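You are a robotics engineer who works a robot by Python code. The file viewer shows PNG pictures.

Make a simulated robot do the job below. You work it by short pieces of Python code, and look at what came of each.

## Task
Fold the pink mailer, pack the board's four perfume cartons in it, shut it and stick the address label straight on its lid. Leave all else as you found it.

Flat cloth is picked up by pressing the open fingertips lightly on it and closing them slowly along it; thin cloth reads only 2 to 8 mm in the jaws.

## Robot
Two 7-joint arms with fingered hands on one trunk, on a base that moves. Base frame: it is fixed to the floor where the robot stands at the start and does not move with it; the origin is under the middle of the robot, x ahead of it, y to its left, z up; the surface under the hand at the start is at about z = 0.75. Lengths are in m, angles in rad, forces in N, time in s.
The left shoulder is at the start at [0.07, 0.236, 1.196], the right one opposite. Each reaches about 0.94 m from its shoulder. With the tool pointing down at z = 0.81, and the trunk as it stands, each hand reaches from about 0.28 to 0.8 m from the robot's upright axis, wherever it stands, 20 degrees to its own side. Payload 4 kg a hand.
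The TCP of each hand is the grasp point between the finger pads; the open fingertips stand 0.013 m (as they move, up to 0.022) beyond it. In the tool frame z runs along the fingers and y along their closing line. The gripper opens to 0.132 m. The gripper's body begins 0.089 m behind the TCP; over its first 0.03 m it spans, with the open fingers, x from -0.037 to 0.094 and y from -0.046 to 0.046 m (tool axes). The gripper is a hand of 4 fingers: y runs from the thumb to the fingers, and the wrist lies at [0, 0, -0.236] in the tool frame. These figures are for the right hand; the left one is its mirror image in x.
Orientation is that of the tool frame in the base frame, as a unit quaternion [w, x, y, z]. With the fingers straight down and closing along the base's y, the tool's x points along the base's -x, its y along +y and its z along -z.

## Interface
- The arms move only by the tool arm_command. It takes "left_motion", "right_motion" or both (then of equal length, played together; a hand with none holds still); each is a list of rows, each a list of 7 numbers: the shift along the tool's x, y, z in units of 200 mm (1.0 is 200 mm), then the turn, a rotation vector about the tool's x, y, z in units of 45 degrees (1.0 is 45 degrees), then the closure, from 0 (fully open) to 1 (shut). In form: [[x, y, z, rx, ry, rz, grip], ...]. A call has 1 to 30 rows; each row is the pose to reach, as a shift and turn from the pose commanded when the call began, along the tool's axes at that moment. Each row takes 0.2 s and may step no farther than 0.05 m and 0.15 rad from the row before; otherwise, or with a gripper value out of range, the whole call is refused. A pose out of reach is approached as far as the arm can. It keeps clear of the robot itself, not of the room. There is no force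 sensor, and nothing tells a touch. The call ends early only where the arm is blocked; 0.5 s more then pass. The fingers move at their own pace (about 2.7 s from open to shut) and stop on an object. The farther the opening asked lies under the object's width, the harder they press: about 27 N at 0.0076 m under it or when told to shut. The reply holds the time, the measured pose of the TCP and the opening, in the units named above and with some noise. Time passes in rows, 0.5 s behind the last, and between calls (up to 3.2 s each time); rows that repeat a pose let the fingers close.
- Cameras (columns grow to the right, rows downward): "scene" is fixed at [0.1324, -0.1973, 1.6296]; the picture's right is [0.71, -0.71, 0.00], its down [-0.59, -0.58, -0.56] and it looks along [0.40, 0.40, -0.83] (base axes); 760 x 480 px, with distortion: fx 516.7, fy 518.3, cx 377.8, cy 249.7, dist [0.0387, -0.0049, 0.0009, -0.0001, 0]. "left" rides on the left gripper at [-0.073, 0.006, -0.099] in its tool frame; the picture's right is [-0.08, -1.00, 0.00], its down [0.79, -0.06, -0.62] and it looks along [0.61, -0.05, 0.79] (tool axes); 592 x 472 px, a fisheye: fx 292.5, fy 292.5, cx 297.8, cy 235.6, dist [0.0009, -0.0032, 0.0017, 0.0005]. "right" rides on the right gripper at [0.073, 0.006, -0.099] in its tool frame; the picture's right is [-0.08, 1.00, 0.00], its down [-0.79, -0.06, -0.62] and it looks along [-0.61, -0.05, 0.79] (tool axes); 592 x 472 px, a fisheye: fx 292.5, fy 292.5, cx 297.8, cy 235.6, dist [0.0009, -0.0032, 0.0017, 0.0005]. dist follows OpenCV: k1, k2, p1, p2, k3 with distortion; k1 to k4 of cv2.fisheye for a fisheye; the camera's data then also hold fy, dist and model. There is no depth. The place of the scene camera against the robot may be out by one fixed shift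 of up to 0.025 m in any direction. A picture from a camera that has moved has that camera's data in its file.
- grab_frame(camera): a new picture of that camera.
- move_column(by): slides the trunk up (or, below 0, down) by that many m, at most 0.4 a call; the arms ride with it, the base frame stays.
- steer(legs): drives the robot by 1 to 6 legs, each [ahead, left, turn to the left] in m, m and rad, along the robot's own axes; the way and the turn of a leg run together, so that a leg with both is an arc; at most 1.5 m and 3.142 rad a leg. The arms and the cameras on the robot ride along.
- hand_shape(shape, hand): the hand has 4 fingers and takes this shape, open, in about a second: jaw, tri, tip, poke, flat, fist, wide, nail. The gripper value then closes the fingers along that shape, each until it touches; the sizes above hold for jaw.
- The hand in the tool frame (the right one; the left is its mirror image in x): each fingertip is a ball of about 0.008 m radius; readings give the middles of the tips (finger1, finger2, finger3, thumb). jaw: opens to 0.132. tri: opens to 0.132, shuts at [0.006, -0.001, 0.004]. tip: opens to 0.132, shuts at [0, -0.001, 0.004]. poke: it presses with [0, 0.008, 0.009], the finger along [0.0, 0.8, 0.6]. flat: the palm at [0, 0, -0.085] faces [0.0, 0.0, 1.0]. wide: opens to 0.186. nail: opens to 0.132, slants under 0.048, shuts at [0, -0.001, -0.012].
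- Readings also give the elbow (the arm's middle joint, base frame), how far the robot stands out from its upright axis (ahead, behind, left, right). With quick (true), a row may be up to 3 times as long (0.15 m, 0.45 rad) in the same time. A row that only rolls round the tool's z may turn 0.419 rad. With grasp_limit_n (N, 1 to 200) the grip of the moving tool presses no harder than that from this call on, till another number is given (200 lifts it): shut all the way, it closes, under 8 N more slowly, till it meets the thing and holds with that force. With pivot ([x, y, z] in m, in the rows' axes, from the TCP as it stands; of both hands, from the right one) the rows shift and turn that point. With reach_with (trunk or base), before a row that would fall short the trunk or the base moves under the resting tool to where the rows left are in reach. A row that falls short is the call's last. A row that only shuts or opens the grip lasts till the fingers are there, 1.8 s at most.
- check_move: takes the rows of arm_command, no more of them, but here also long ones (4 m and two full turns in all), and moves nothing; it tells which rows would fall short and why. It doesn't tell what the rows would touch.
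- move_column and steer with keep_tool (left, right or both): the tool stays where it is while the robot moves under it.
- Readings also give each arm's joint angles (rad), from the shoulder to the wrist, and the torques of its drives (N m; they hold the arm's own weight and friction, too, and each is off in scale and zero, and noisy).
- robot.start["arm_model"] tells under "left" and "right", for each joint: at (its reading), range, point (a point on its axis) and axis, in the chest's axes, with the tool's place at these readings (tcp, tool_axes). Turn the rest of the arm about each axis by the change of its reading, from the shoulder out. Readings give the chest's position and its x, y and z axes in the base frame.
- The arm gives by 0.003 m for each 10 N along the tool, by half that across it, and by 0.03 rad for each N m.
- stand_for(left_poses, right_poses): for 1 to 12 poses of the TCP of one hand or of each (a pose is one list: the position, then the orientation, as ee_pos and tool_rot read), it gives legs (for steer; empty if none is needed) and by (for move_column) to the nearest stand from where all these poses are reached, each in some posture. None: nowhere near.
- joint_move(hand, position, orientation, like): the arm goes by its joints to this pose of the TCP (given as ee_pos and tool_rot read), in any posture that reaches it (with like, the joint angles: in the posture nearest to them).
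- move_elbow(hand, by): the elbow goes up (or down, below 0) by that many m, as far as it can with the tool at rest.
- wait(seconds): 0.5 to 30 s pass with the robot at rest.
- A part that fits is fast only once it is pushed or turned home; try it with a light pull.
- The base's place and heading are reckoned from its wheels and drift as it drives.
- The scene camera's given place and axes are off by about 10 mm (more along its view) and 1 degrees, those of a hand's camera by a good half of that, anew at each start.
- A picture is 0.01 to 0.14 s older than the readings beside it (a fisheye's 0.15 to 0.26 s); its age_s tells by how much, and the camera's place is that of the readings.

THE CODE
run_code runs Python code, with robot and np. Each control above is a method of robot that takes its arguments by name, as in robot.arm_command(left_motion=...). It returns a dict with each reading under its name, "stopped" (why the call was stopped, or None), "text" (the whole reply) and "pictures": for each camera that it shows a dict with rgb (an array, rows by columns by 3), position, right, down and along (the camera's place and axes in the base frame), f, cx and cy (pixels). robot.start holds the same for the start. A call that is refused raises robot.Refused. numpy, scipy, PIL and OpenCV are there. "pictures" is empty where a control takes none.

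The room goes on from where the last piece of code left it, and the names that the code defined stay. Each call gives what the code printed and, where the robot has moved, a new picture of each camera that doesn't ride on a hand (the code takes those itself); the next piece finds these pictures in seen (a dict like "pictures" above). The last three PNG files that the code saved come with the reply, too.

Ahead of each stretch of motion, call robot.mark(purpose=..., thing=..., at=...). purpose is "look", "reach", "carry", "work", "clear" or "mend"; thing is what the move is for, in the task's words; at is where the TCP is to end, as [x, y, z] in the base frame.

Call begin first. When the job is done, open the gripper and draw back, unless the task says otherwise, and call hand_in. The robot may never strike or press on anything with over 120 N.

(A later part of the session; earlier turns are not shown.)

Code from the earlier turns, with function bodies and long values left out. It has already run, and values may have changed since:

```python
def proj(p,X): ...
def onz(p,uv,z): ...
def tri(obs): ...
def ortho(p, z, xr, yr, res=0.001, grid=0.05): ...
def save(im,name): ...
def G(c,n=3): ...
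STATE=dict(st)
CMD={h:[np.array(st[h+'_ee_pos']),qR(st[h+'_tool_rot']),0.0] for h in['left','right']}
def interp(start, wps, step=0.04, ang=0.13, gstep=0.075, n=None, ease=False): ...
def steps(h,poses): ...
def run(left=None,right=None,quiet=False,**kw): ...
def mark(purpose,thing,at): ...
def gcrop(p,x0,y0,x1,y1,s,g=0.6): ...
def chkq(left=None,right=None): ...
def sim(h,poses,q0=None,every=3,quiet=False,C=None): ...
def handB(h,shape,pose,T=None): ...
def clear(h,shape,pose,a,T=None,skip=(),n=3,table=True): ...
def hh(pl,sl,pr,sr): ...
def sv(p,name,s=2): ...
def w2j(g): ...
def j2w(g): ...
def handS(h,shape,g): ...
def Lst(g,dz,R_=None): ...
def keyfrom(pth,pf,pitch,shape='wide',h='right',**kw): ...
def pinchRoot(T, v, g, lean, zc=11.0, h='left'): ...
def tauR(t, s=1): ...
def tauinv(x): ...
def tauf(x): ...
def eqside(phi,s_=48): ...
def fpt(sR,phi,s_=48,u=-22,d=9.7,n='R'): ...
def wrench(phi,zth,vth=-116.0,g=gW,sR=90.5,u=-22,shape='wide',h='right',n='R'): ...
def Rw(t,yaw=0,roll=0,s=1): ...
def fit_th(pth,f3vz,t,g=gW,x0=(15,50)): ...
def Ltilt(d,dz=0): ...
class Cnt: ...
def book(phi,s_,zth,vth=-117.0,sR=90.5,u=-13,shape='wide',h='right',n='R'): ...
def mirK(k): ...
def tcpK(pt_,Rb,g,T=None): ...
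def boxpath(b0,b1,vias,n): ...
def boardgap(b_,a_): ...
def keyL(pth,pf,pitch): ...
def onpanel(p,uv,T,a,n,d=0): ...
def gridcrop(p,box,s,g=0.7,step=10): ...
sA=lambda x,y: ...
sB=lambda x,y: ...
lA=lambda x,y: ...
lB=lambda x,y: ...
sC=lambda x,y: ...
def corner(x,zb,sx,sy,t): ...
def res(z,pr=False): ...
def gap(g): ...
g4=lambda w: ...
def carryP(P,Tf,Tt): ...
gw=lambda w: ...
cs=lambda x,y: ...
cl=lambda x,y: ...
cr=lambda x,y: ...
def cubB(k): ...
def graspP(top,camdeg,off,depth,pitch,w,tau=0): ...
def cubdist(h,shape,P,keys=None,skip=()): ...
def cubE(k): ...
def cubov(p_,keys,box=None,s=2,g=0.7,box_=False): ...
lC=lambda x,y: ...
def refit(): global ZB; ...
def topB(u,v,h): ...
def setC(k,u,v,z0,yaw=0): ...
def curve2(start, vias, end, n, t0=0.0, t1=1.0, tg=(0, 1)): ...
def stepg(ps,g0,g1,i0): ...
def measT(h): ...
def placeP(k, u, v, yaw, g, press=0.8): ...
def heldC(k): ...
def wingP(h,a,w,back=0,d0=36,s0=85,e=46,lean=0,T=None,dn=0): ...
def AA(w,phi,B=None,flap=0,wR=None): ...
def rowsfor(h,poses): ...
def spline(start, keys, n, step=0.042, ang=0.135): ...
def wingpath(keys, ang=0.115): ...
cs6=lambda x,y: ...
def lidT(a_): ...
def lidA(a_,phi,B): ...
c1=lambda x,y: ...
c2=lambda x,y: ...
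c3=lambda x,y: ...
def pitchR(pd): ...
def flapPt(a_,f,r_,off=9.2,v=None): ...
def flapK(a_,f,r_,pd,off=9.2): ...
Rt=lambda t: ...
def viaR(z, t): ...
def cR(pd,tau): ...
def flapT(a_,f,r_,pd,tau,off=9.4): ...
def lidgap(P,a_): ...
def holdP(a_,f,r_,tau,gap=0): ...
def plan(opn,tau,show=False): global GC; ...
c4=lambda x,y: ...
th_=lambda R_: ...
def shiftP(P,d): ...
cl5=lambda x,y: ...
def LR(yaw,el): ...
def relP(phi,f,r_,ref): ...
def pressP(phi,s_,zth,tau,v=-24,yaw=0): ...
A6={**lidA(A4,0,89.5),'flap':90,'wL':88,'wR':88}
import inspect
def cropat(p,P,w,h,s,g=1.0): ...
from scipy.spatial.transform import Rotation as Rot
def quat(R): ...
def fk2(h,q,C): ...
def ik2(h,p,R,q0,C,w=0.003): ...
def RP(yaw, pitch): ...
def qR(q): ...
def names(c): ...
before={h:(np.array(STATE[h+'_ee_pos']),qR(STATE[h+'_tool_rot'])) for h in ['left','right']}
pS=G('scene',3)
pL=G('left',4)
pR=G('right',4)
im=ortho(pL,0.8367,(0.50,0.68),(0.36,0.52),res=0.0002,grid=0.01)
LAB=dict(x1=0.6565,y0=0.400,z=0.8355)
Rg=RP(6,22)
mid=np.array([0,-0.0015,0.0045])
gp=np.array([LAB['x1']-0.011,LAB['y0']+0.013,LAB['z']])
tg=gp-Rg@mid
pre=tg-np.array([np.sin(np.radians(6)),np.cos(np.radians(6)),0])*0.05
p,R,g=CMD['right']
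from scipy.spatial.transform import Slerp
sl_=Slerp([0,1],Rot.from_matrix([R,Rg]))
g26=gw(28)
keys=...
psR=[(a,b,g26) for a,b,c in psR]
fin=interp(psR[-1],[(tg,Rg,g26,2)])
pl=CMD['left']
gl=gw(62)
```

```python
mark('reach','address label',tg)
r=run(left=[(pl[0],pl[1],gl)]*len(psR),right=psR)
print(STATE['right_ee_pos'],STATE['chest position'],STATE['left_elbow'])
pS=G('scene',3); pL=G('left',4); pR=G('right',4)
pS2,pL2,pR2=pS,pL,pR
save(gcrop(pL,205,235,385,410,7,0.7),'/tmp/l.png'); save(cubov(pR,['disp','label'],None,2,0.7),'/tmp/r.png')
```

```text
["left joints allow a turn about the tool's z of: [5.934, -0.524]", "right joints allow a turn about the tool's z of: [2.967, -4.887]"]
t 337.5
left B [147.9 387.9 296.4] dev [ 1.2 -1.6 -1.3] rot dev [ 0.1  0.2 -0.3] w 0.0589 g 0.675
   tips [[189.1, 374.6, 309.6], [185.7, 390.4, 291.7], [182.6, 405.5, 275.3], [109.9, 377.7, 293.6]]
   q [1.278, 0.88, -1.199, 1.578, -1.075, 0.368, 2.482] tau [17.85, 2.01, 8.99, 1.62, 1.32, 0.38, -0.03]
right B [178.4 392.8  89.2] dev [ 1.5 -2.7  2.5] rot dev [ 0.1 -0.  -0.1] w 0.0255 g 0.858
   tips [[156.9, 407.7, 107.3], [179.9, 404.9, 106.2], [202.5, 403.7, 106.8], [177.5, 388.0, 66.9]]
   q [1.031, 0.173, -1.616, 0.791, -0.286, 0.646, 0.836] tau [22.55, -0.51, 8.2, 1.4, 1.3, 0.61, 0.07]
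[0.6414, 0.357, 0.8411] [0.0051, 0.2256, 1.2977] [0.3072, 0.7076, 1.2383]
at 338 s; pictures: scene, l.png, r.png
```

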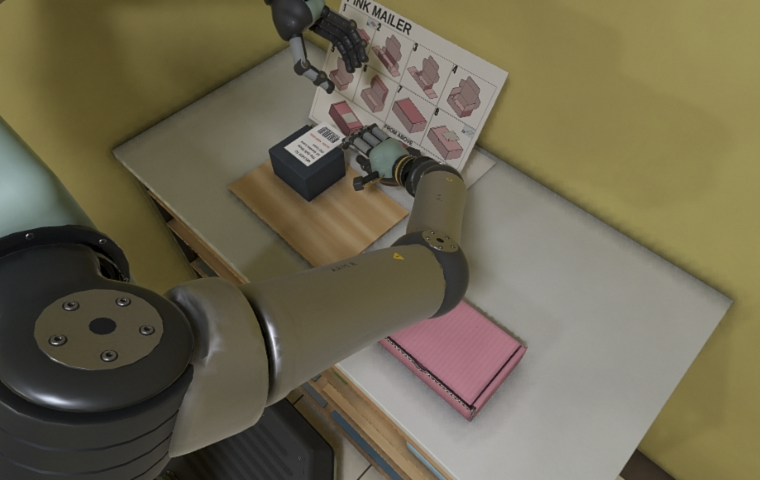

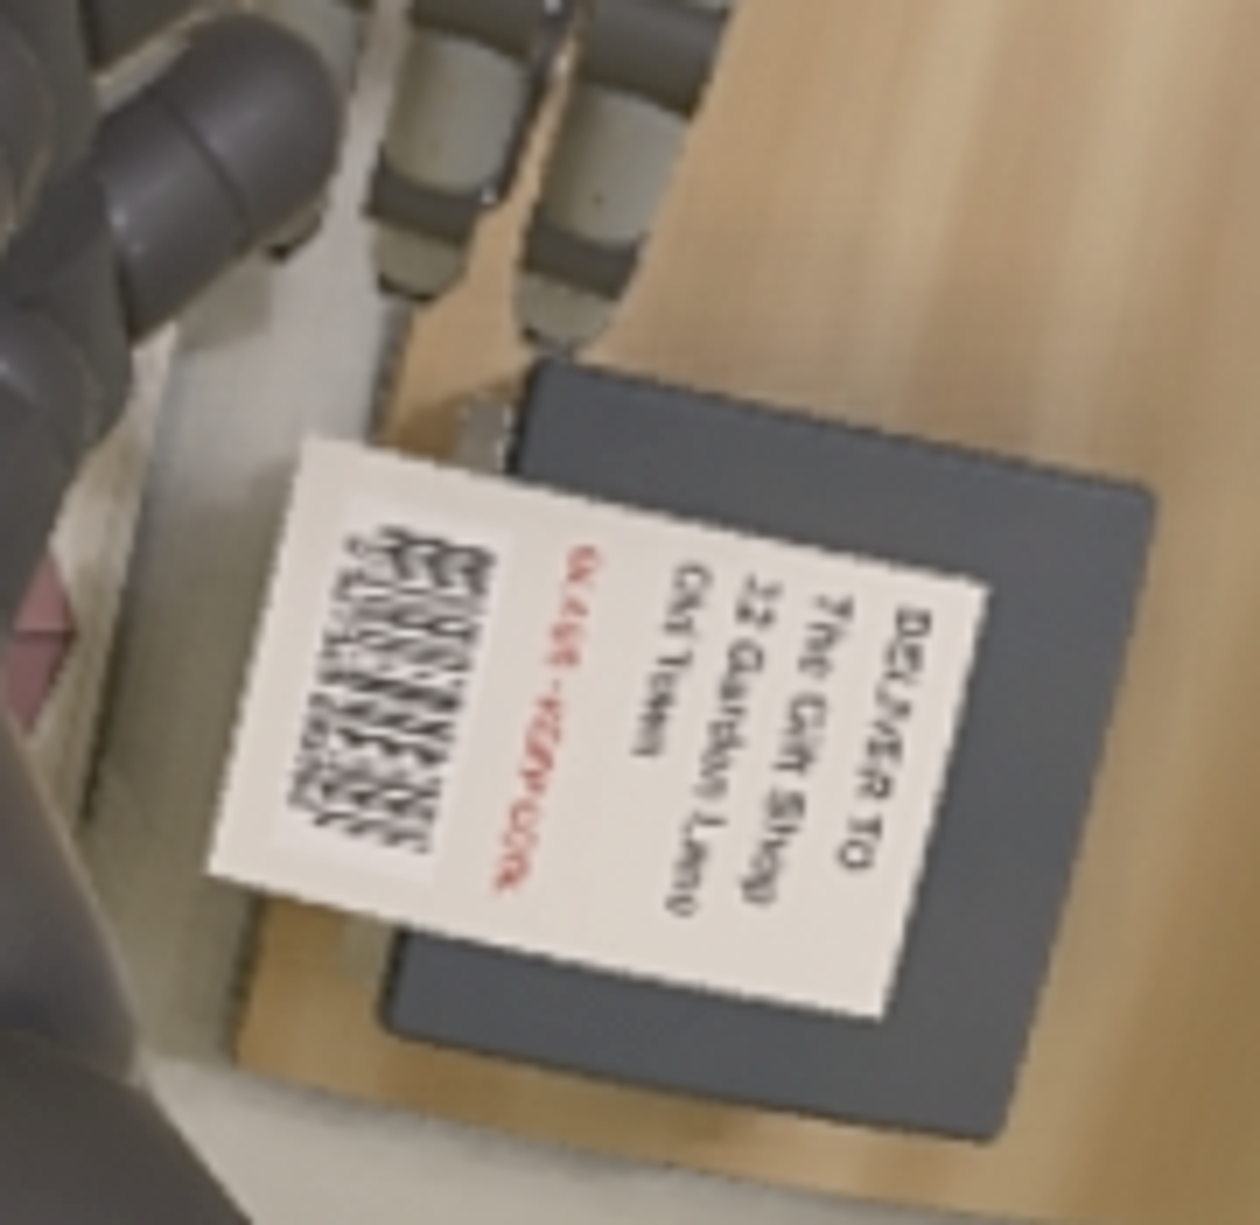

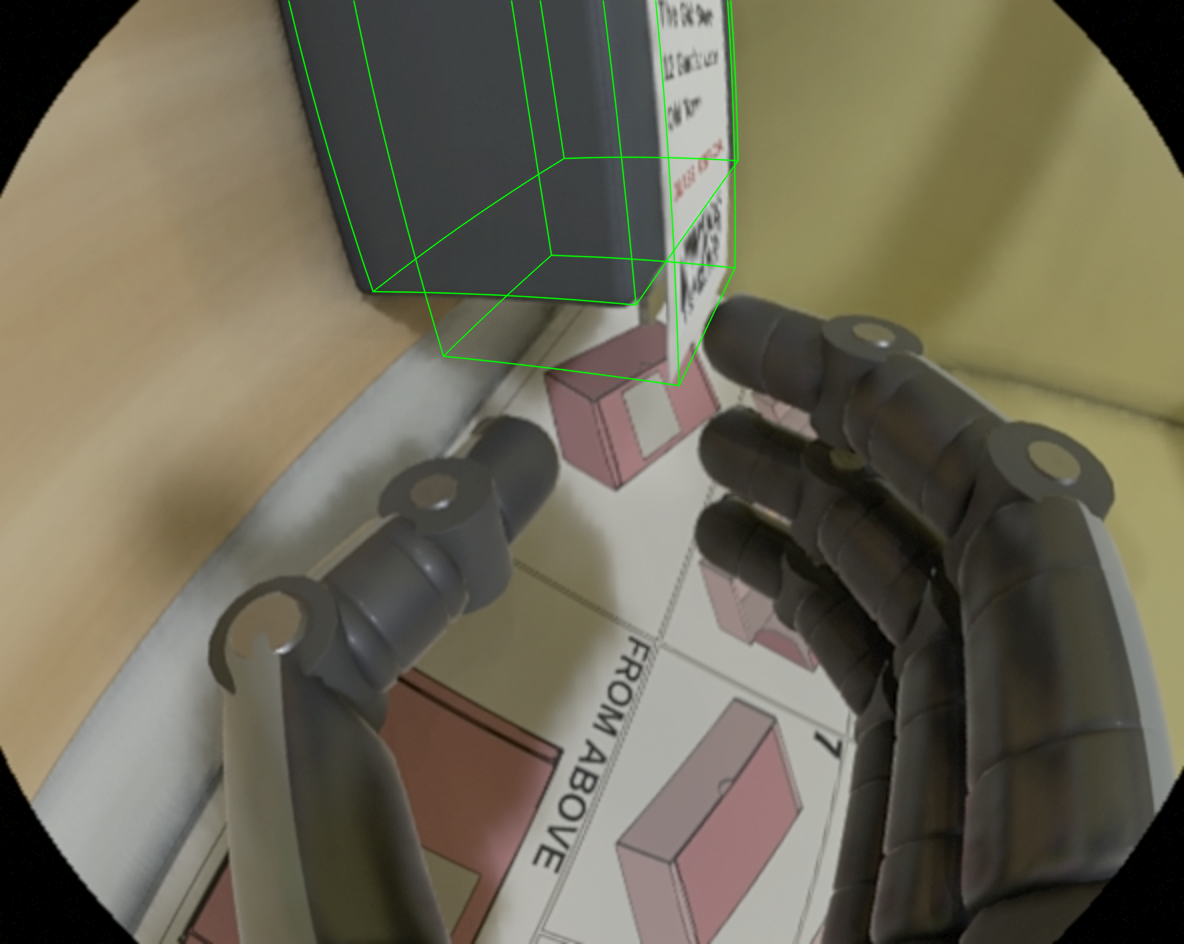

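```python
def uvb(x,y,box,s): return np.array([box[0]+(x+0.5)/s-0.5, box[1]+(y+0.5)/s-0.5])
bL=(205,235,385,410)
save(gcrop(pR,290,110,390,240,9,0.7),'/tmp/r.png')
import cv2
def marks(p,pts,box,s,g=0.7,rad=None):
    im=np.array(gcrop(p,*box,s,g)).copy()
    for i,P in enumerate(pts):
        uv=np.ravel(proj(p,np.array(P))); x,y=(uv[0]-box[0]+0.5)*s-0.5,(uv[1]-box[1]+0.5)*s-0.5
        rr=3 if rad is None else int(rad/np.linalg.norm(P-p['position'])*p['f']*s)
        cv2.circle(im,(int(x),int(y)),rr,(0,255,0),1); cv2.circle(im,(int(x),int(y)),1,(255,0,0),2)
    return im
pm=np.array(STATE['right_ee_pos']);Rm=qR(STATE['right_tool_rot']); tips=pm+np.array(STATE['right_fingertips'])@Rm.T
print(tips)
save(marks(pL,tips,(230,230,330,320),10,rad=0.0075),'/tmp/l.png')
cs=[(303,433),(988,588),(884,1020),(209,872)]
for c in cs: print(onz(pL,uvb(*c,bL,7),0.835))
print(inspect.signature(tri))
```

```text
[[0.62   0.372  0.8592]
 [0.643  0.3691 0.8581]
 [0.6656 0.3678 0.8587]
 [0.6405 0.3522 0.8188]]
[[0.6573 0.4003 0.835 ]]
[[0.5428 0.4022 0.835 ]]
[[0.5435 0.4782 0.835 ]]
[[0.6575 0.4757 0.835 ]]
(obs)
at 338 s; pictures: r.png, l.png
```

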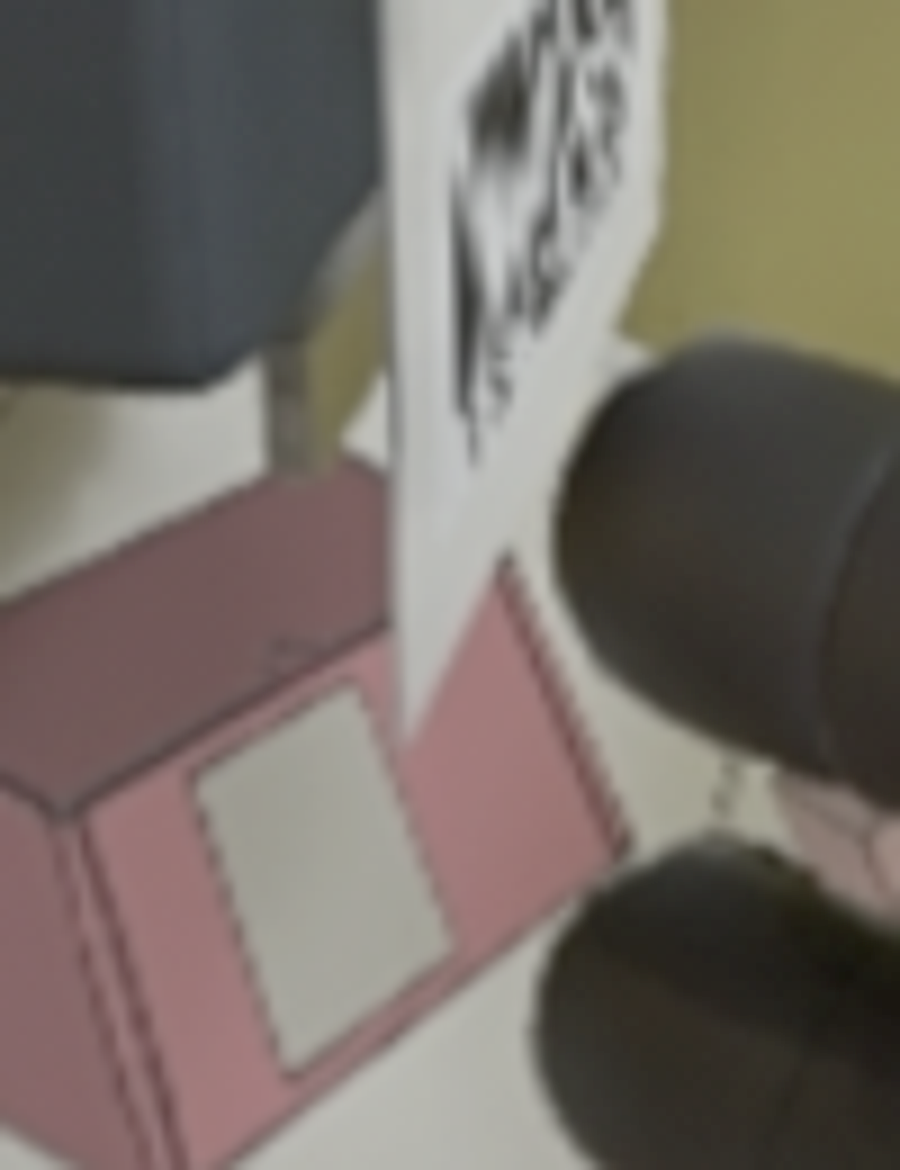

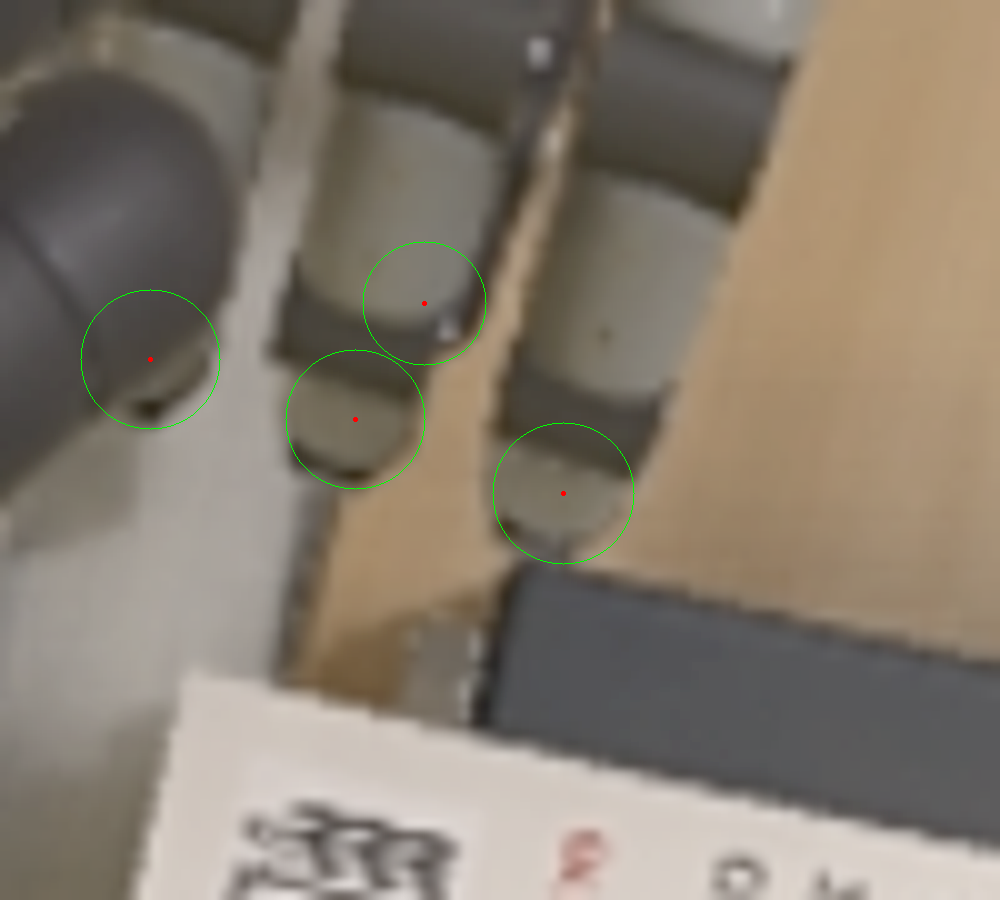

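```python
bR=(290,110,390,240)
print(tri([(pL,uvb(303,433,bL,7)),(pR,uvb(403,760,bR,9))]))
print(tri([(pL,uvb(209,872,bL,7)),(pR,uvb(662,225,bR,9))]))
# peel plate outer corner
print(tri([(pL,uvb(466,398,bL,7)),(pR,uvb(308,475,bR,9))]))
save(marks(pR,list(tips)+[np.array([0.657,0.4003,z]) for z in (0.830,0.835,0.840)],(230,110,420,290),6,rad=0.0075),'/tmp/r.png')
print(CMD['right'][0],pm)
```

```text
(array([0.657 , 0.4007, 0.8339]), [array([0.3, 0.4]), array([-0.1,  0.9])])
(array([0.6571, 0.4762, 0.8339]), [array([0.4, 0.3]), array([-0.1,  0.7])])
(array([0.6322, 0.3893, 0.8334]), [array([0.5, 0.5]), array([-0.2,  1.8])])
[0.6399 0.3597 0.8386] [0.6414 0.357  0.8411]
at 338 s; pictures: r.png
```

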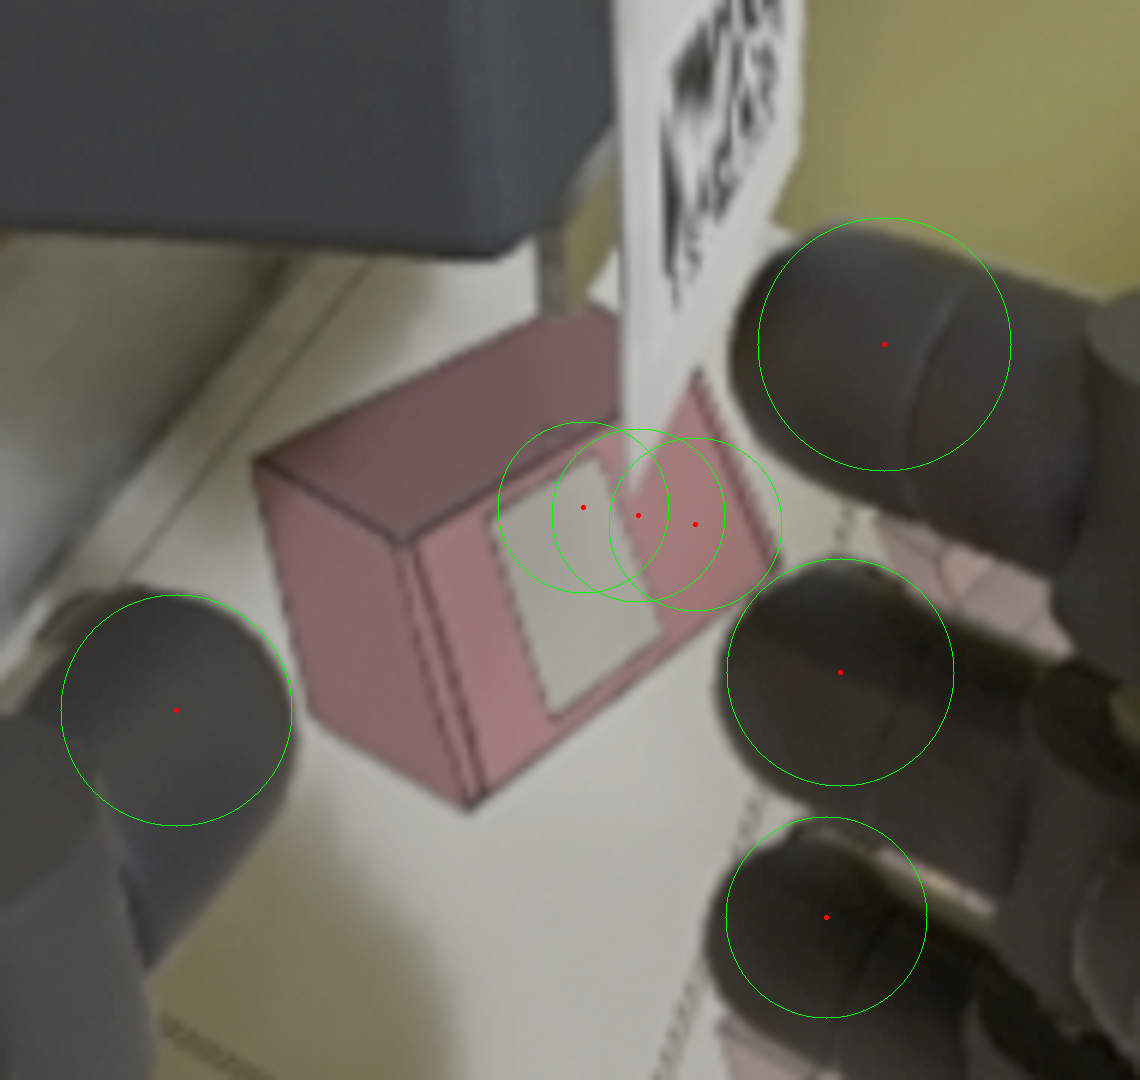

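```python
mid=np.array([0,-0.0018,0.005]); gp=np.array([0.6455,0.4135,0.8343])
dev=pm-CMD['right'][0]
tg=gp-Rg@mid-dev
ps=interp(tuple(CMD['right']),[(tg,Rg,g26,3)])
print(chkq(right=ps))
mark('reach','address label',tg+dev)
r=run(right=ps)
pL=G('left',3); pR=G('right',3)
pm=np.array(STATE['right_ee_pos']);Rm=qR(STATE['right_tool_rot']); tips=pm+np.array(STATE['right_fingertips'])@Rm.T
print(pm+Rm@mid,tips)
save(marks(pL,tips,(215,255,335,365),8,rad=0.0075),'/tmp/l.png'); save(gcrop(pR,180,90,450,330,4,0.7),'/tmp/r.png')
```

```text
every row is in reach
["right joints allow a turn about the tool's z of: [2.618, -4.887]"]
t 339.2
right B [181.4 443.6  85.1] dev [ 1.  -4.4  1.7] rot dev [ 0.1 -0.1 -0.3] w 0.0255 g 0.858
   tips [[159.9, 458.6, 103.2], [182.9, 455.7, 102.1], [205.5, 454.4, 102.7], [180.5, 438.8, 62.8]]
   q [1.028, 0.0, -1.627, 0.592, -0.281, 0.674, 0.843] tau [22.49, -2.89, 6.44, 1.33, 1.46, 0.85, 0.05]
[0.645  0.4117 0.8335] [[0.6232 0.4229 0.8551]
 [0.6462 0.4199 0.854 ]
 [0.6688 0.4185 0.8546]
 [0.6437 0.403  0.8147]]
at 339 s; pictures: scene, l.png, r.png
```

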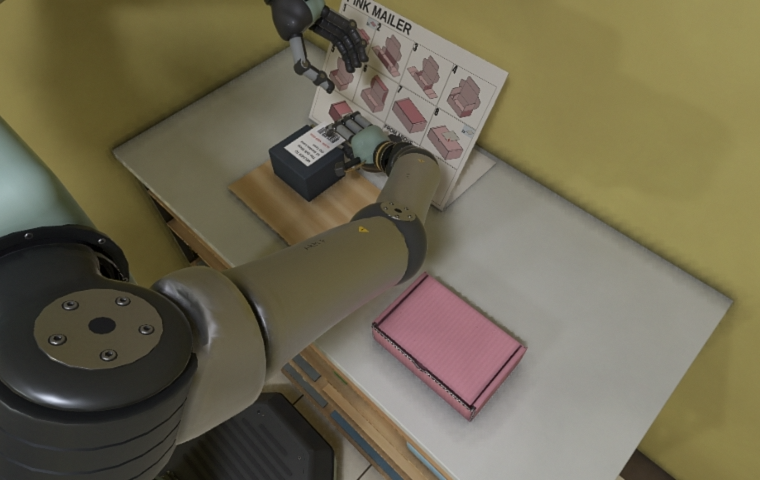

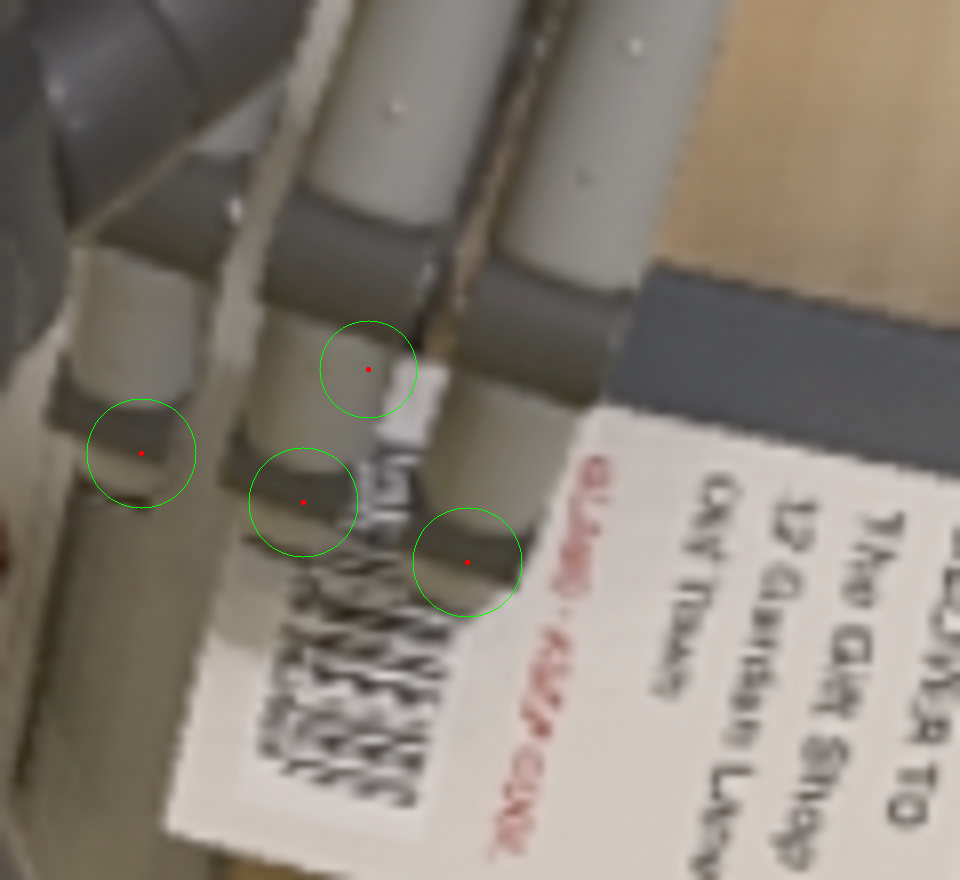

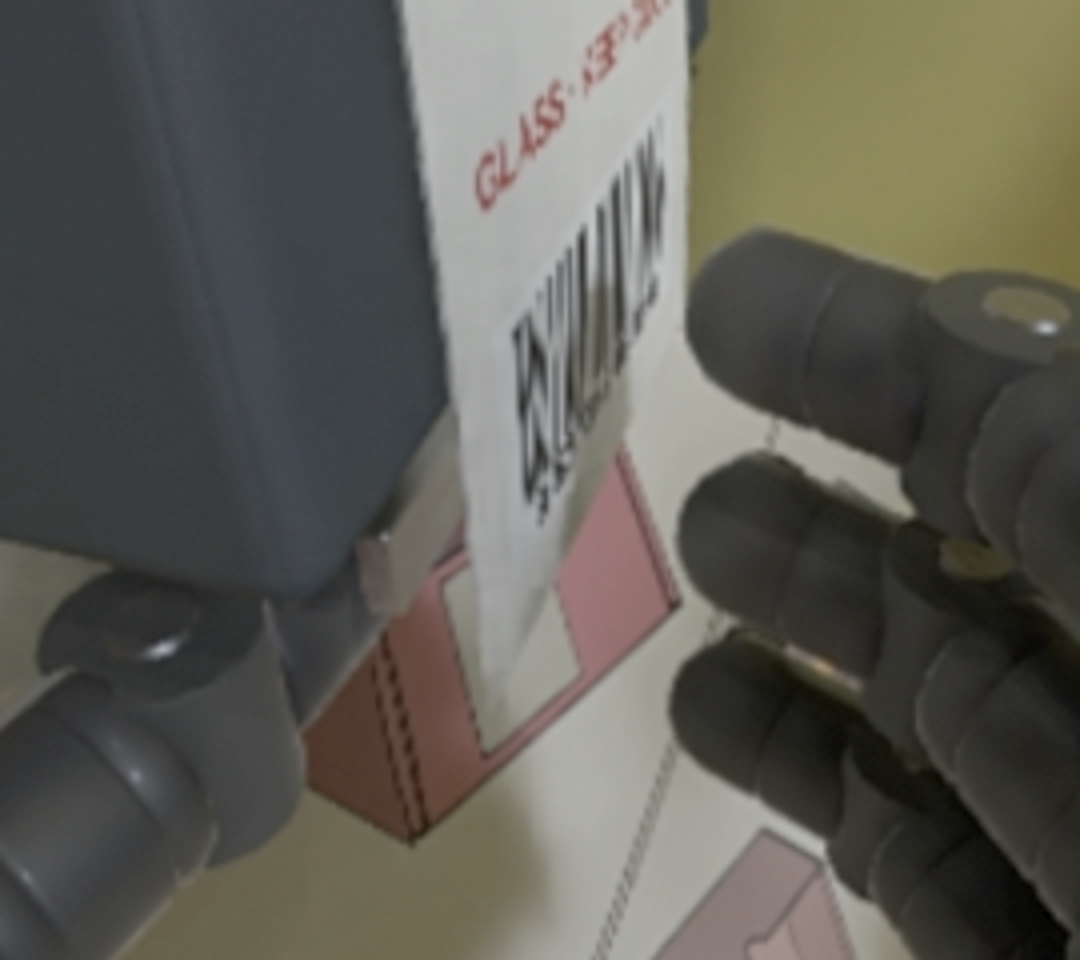

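```python
p,R,g=CMD['right']; p2=p+[0.0003,0.0028,0.0006]
mark('reach','address label',p2+dev)
r=run(right=[(p2,R,gw(20)),(p2,R,1.0),(p2,R,1.0)],grasp_limit_n=10)
pL=G('left',3); pR=G('right',3)
pm=np.array(STATE['right_ee_pos']);Rm=qR(STATE['right_tool_rot']); tips=pm+np.array(STATE['right_fingertips'])@Rm.T
print(pm+Rm@mid,tips,STATE['right_fingertips'])
save(marks(pL,tips,(215,255,385,410),6,rad=0.0075),'/tmp/l.png'); save(gcrop(pR,180,0,450,330,3,0.7),'/tmp/r.png')
```

```text
["right joints allow a turn about the tool's z of: [2.618, -4.887]"]
t 341.2
right B [180.2 446.7  86.8] dev [-0.4 -4.1  2.8] rot dev [ 0.2  0.2 -0.1] w 0.0 g 1.0
   tips [[157.7, 456.3, 91.9], [181.7, 454.7, 92.5], [203.7, 447.7, 85.9], [179.3, 445.9, 79.4]]
   q [1.028, -0.009, -1.625, 0.583, -0.281, 0.675, 0.845] tau [21.57, -1.35, 5.16, 1.2, 0.78, 0.18, -0.07]
[0.6439 0.4149 0.8352] [[0.621  0.4206 0.8438]
 [0.645  0.419  0.8444]
 [0.6669 0.4119 0.8378]
 [0.6426 0.4102 0.8313]] [[0.0234, 0.0074, 0.0049], [-0.0006, 0.0083, 0.0055], [-0.0232, 0.0005, 0.0035], [0.0008, -0.0072, 0.002]]
at 341 s; pictures: scene, l.png, r.png
```

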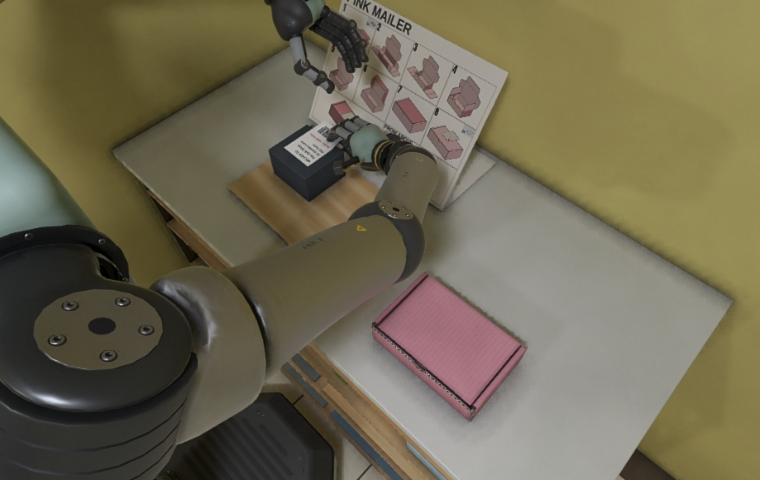

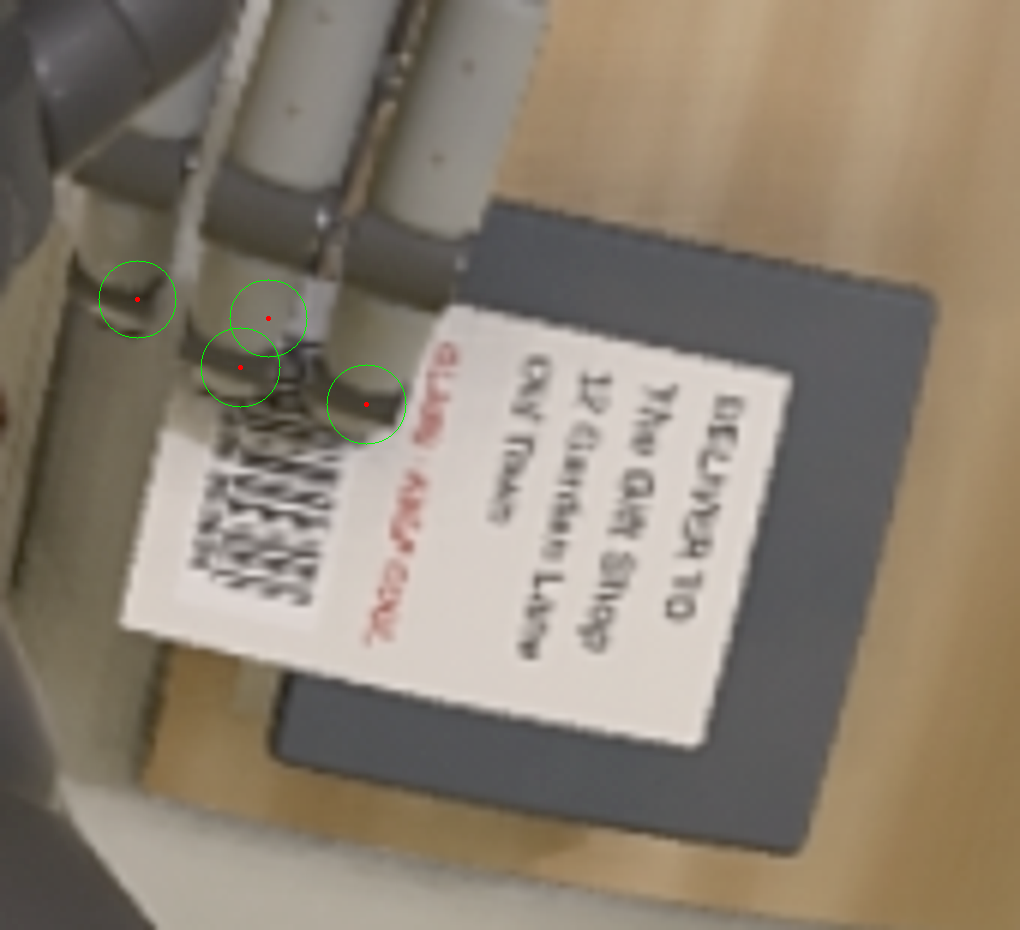

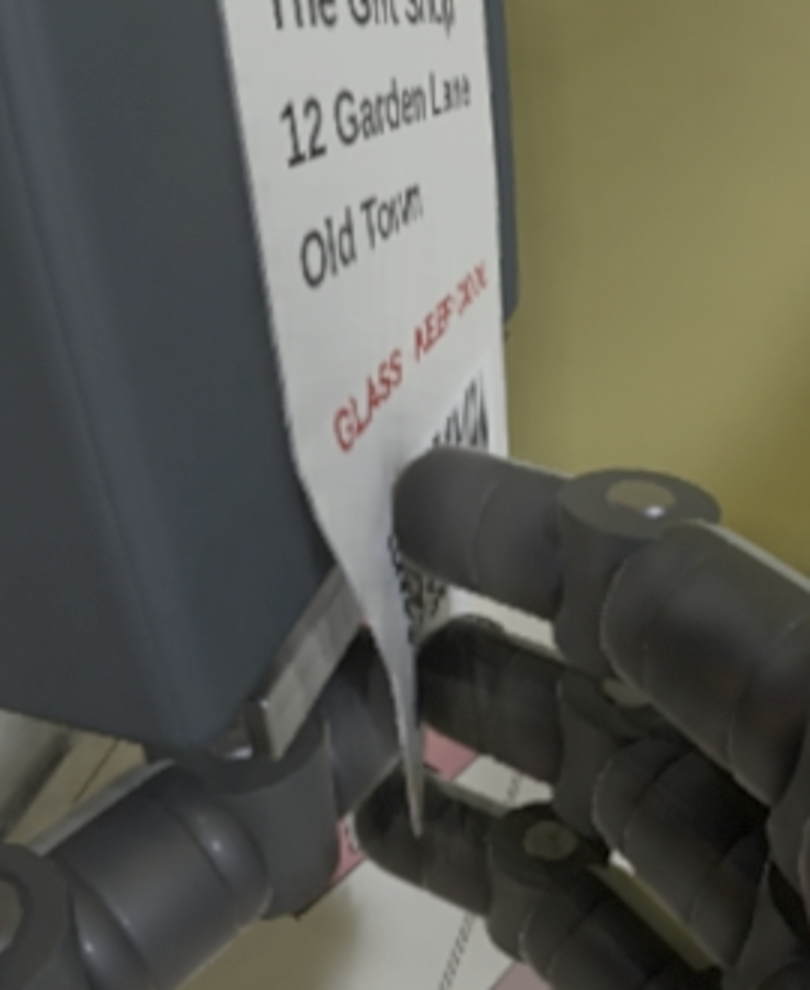

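```python
P0=[np.array(CMD['right'][0]),CMD['right'][1].copy(),1.0]
midS=np.array([0,0.0005,0.004]); piv0=P0[0]+P0[1]@midS
def peel(dx,dz,roll,dy=0):
    R=Rot.from_rotvec([0,-np.radians(roll),0]).as_matrix()@P0[1]
    return (piv0+np.array([dx,dy,dz])/1000-R@midS,R,1.0)
pk=[(-1,6,4),(-3,13,9),(-6,20,14),(-10,27,19)]
pk2=[(-15,35,23),(-21,44,27),(-28,54,30),(-35,65,32),(-42,77,33),(-48,90,33)]
ps=[peel(*k) for k in pk]; ps2=[peel(*k) for k in pk2]
print(chkq(right=ps+ps2))
for P in ps+ps2:
    S,rad,N_=handB('right','wide',P,np.eye(4))
    print(np.round(P[0],3),cubdist('right','wide',P,['disp']),'minz',round((S[:,2]-rad).min()),'maxx',round((S[:,0]+rad).max()),N_[np.argmax(S[:,0]+rad)])
print(hh([CMD['left']],'wide',ps+ps2,'wide'))
```

```text
every row is in reach
[0.643 0.415 0.842] [('disp', (3.9, 'f1tip'))] minz 807 maxx 685 conn
[0.641 0.415 0.849] [('disp', (8.0, 'thM'))] minz 814 maxx 679 conn
[0.638 0.415 0.856] [('disp', (7.4, 'thM'))] minz 821 maxx 672 conn
[0.634 0.415 0.863] [('disp', (9.0, 'thM'))] minz 828 maxx 664 conn
[0.629 0.415 0.871] [('disp', (13.6, 'thM'))] minz 836 maxx 656 f3tip
[0.622 0.415 0.88 ] [('disp', (20.5, 'thM'))] minz 845 maxx 649 f3tip
[0.615 0.415 0.89 ] [('disp', (29.0, 'thP'))] minz 855 maxx 641 f3tip
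[0.608 0.415 0.901] [('disp', (38.6, 'thP'))] minz 867 maxx 634 f3tip
[0.601 0.415 0.913] [('disp', (49.5, 'thP'))] minz 879 maxx 626 f3tip
[0.595 0.415 0.926] [('disp', (61.7, 'thP'))] minz 892 maxx 620 f3tip
(37.4, 9, 'thtip', 'body')
at 341 s; pictures: scene
```

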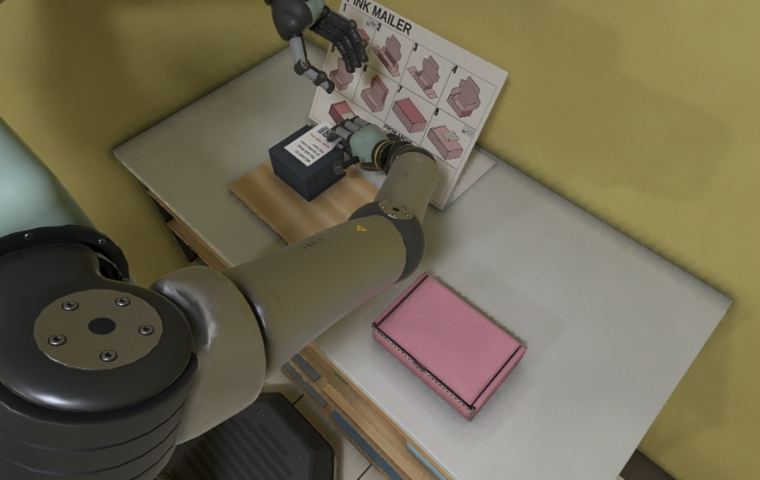

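```python
mark('work','address label',ps2[-1][0])
r=run(right=ps)
pL=G('left',3); pR=G('right',3); pS=G('scene',2)
pm=np.array(STATE['right_ee_pos']);Rm=qR(STATE['right_tool_rot']); tips=pm+np.array(STATE['right_fingertips'])@Rm.T
print(STATE['right_fingertips'])
save(marks(pL,tips,(215,255,385,410),6,rad=0.0075),'/tmp/l.png'); sv(pR,'/tmp/r.png'); save(gcrop(pS,255,95,395,215,8,0.8),'/tmp/s.png')
```

```text
["right joints allow a turn about the tool's z of: [3.665, -4.363]"]
t 343.2
right B [170.9 445.  113.1] dev [ 0.7 -5.7  2.3] rot dev [-0.   0.1 -0.4] w 0.0 g 1.0
   tips [[150.0, 452.4, 105.2], [170.5, 453.1, 118.9], [194.0, 445.3, 118.1], [172.4, 444.8, 107.0]]
   q [1.023, 0.173, -1.677, 0.977, -0.063, 0.401, 0.674] tau [22.44, -2.49, 7.8, 0.94, 1.79, 0.7, -0.08]
[[0.023, 0.0012, 0.0048], [-0.0006, 0.0083, 0.0055], [-0.0233, -0.0015, 0.0036], [0.0006, -0.0059, 0.0021]]
at 343 s; pictures: scene, l.png, r.png, s.png
```

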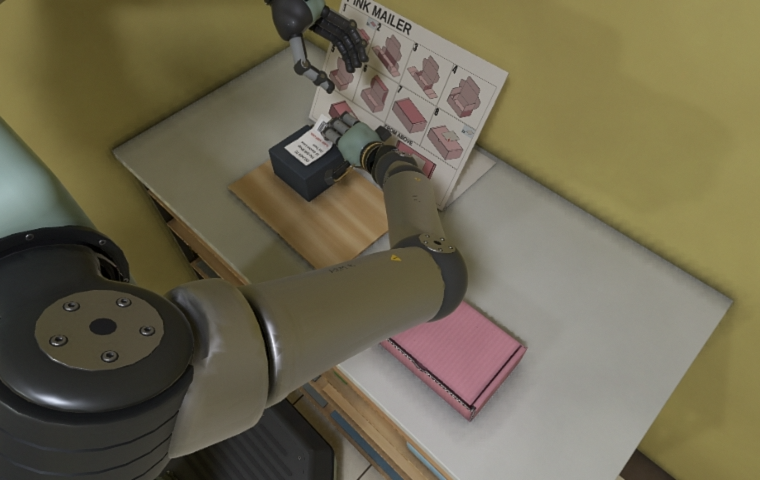

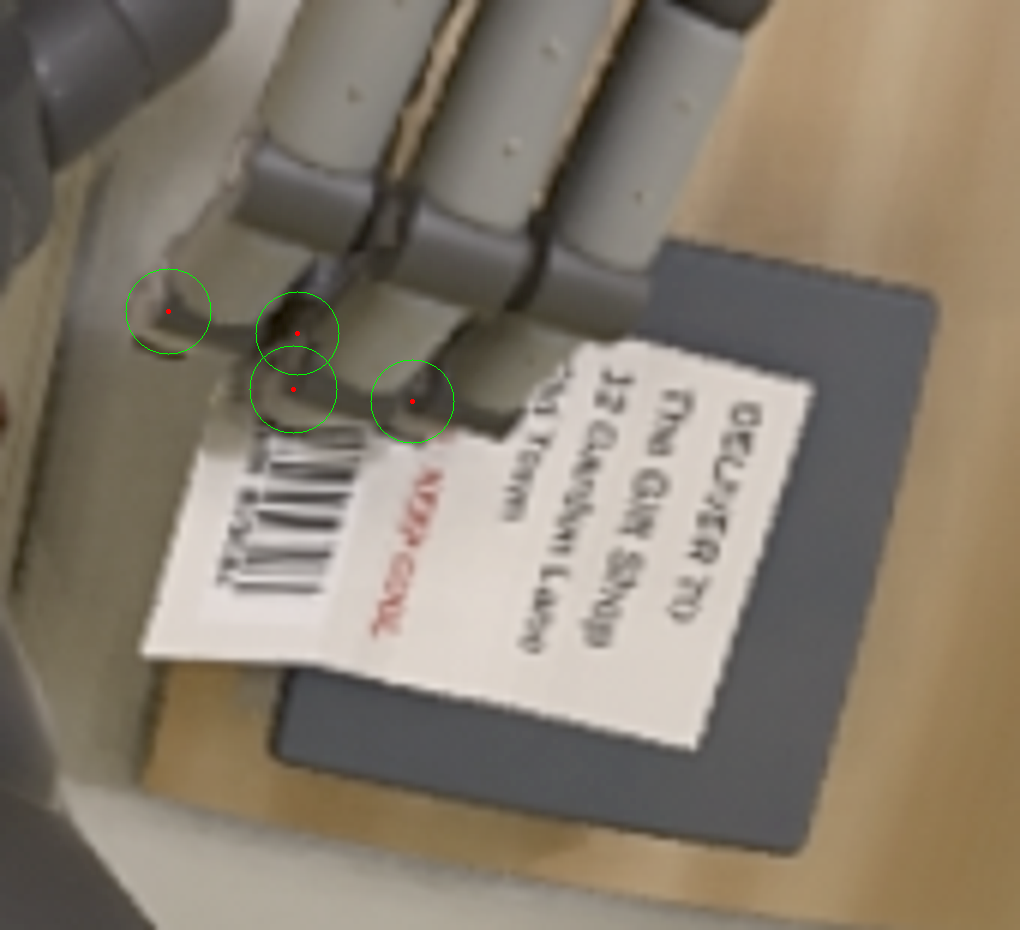

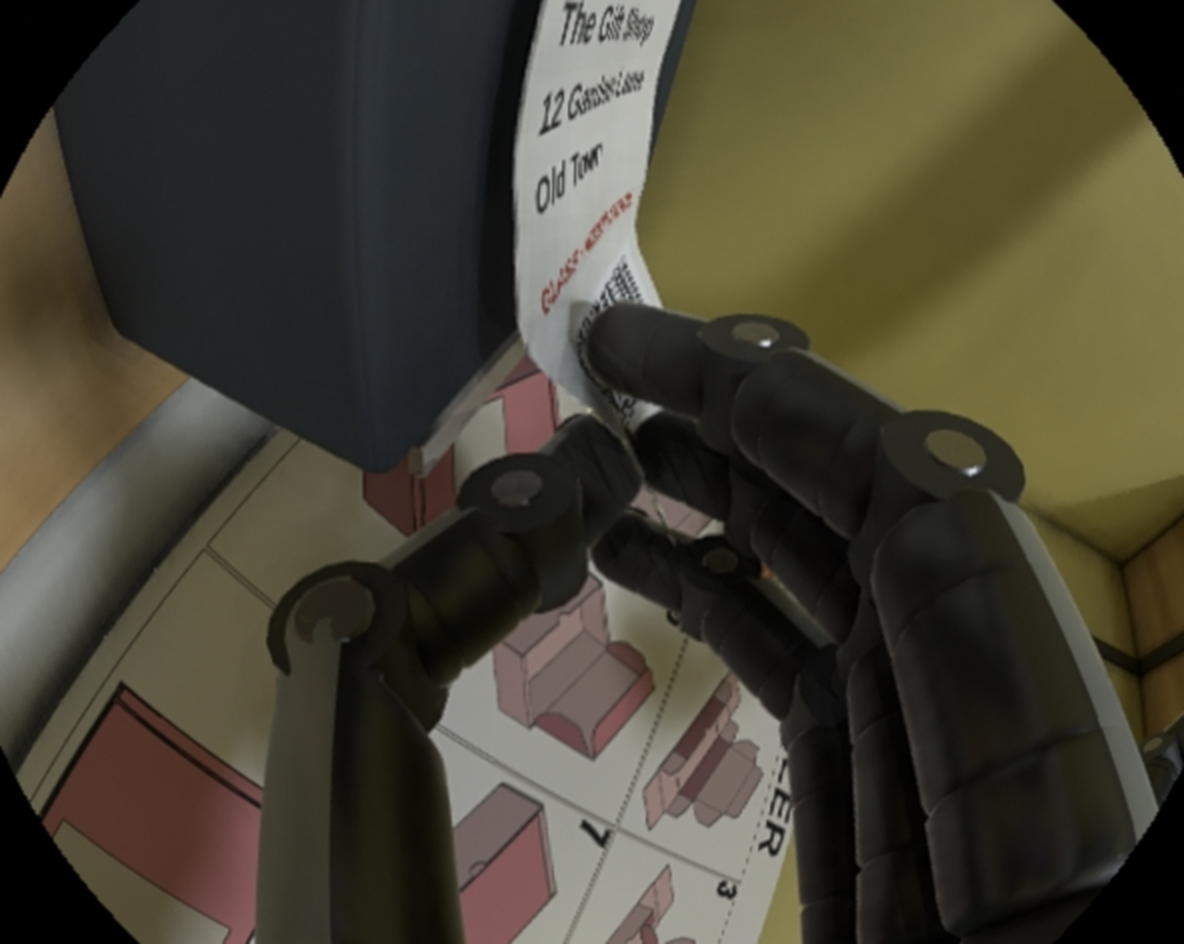

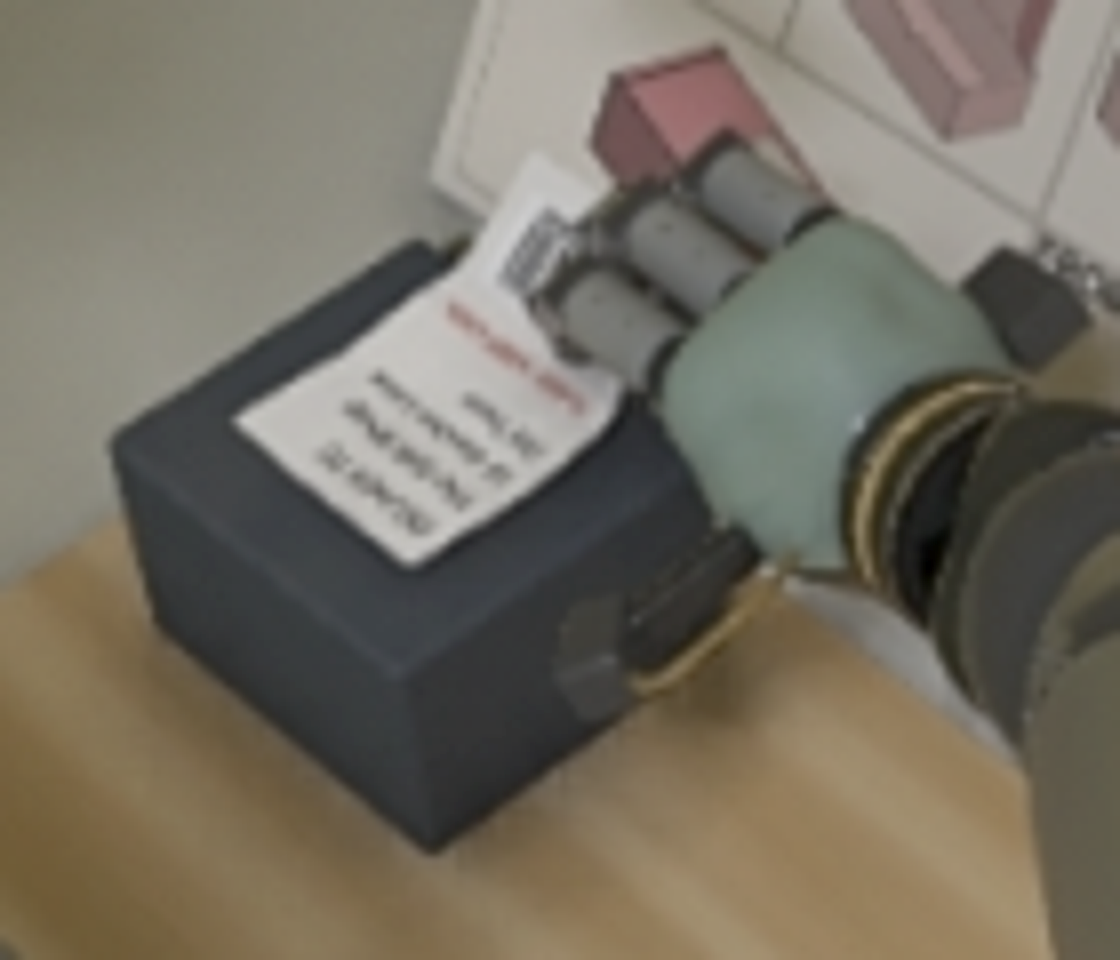

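```python
pk2=[(-14,37,19,0),(-18,49,18,0),(-22,62,15,-3),(-26,75,12,-8)]
ps2=[peel(*k) for k in pk2]
print(hh([CMD['left']],'wide',ps2,'wide'))
mark('work','address label',ps2[-1][0])
r=run(right=ps2)
pL=G('left',3); pR=G('right',3); pS=G('scene',2)
pm=np.array(STATE['right_ee_pos']);Rm=qR(STATE['right_tool_rot']); tips=pm+np.array(STATE['right_fingertips'])@Rm.T
print(STATE['right_fingertips'])
save(marks(pL,tips,(195,235,405,420),5,rad=0.0075),'/tmp/l.png'); sv(pR,'/tmp/r.png'); save(gcrop(pS,255,80,395,215,8,0.8),'/tmp/s.png')
```

```text
(44.3, 3, 'f3tip', 'f3P')
["right joints allow a turn about the tool's z of: [3.316, -4.538]"]
t 344.5
right B [155.3 437.5 162.1] dev [ 0.8 -5.2  3.2] rot dev [-0.1 -0.1  0. ] w 0.0 g 1.0
   tips [[133.8, 442.5, 157.1], [154.5, 445.8, 167.2], [178.8, 437.9, 164.3], [156.7, 438.4, 155.4]]
   q [1.089, 0.283, -1.621, 1.199, -0.188, 0.325, 0.798] tau [22.01, -1.19, 9.29, 1.28, 1.53, 0.71, -0.09]
[[0.0225, 0.0007, 0.0028], [0.0005, 0.0079, 0.0058], [-0.0233, -0.0015, 0.0036], [0.0001, -0.006, 0.0034]]
at 344 s; pictures: scene, l.png, r.png, s.png
```

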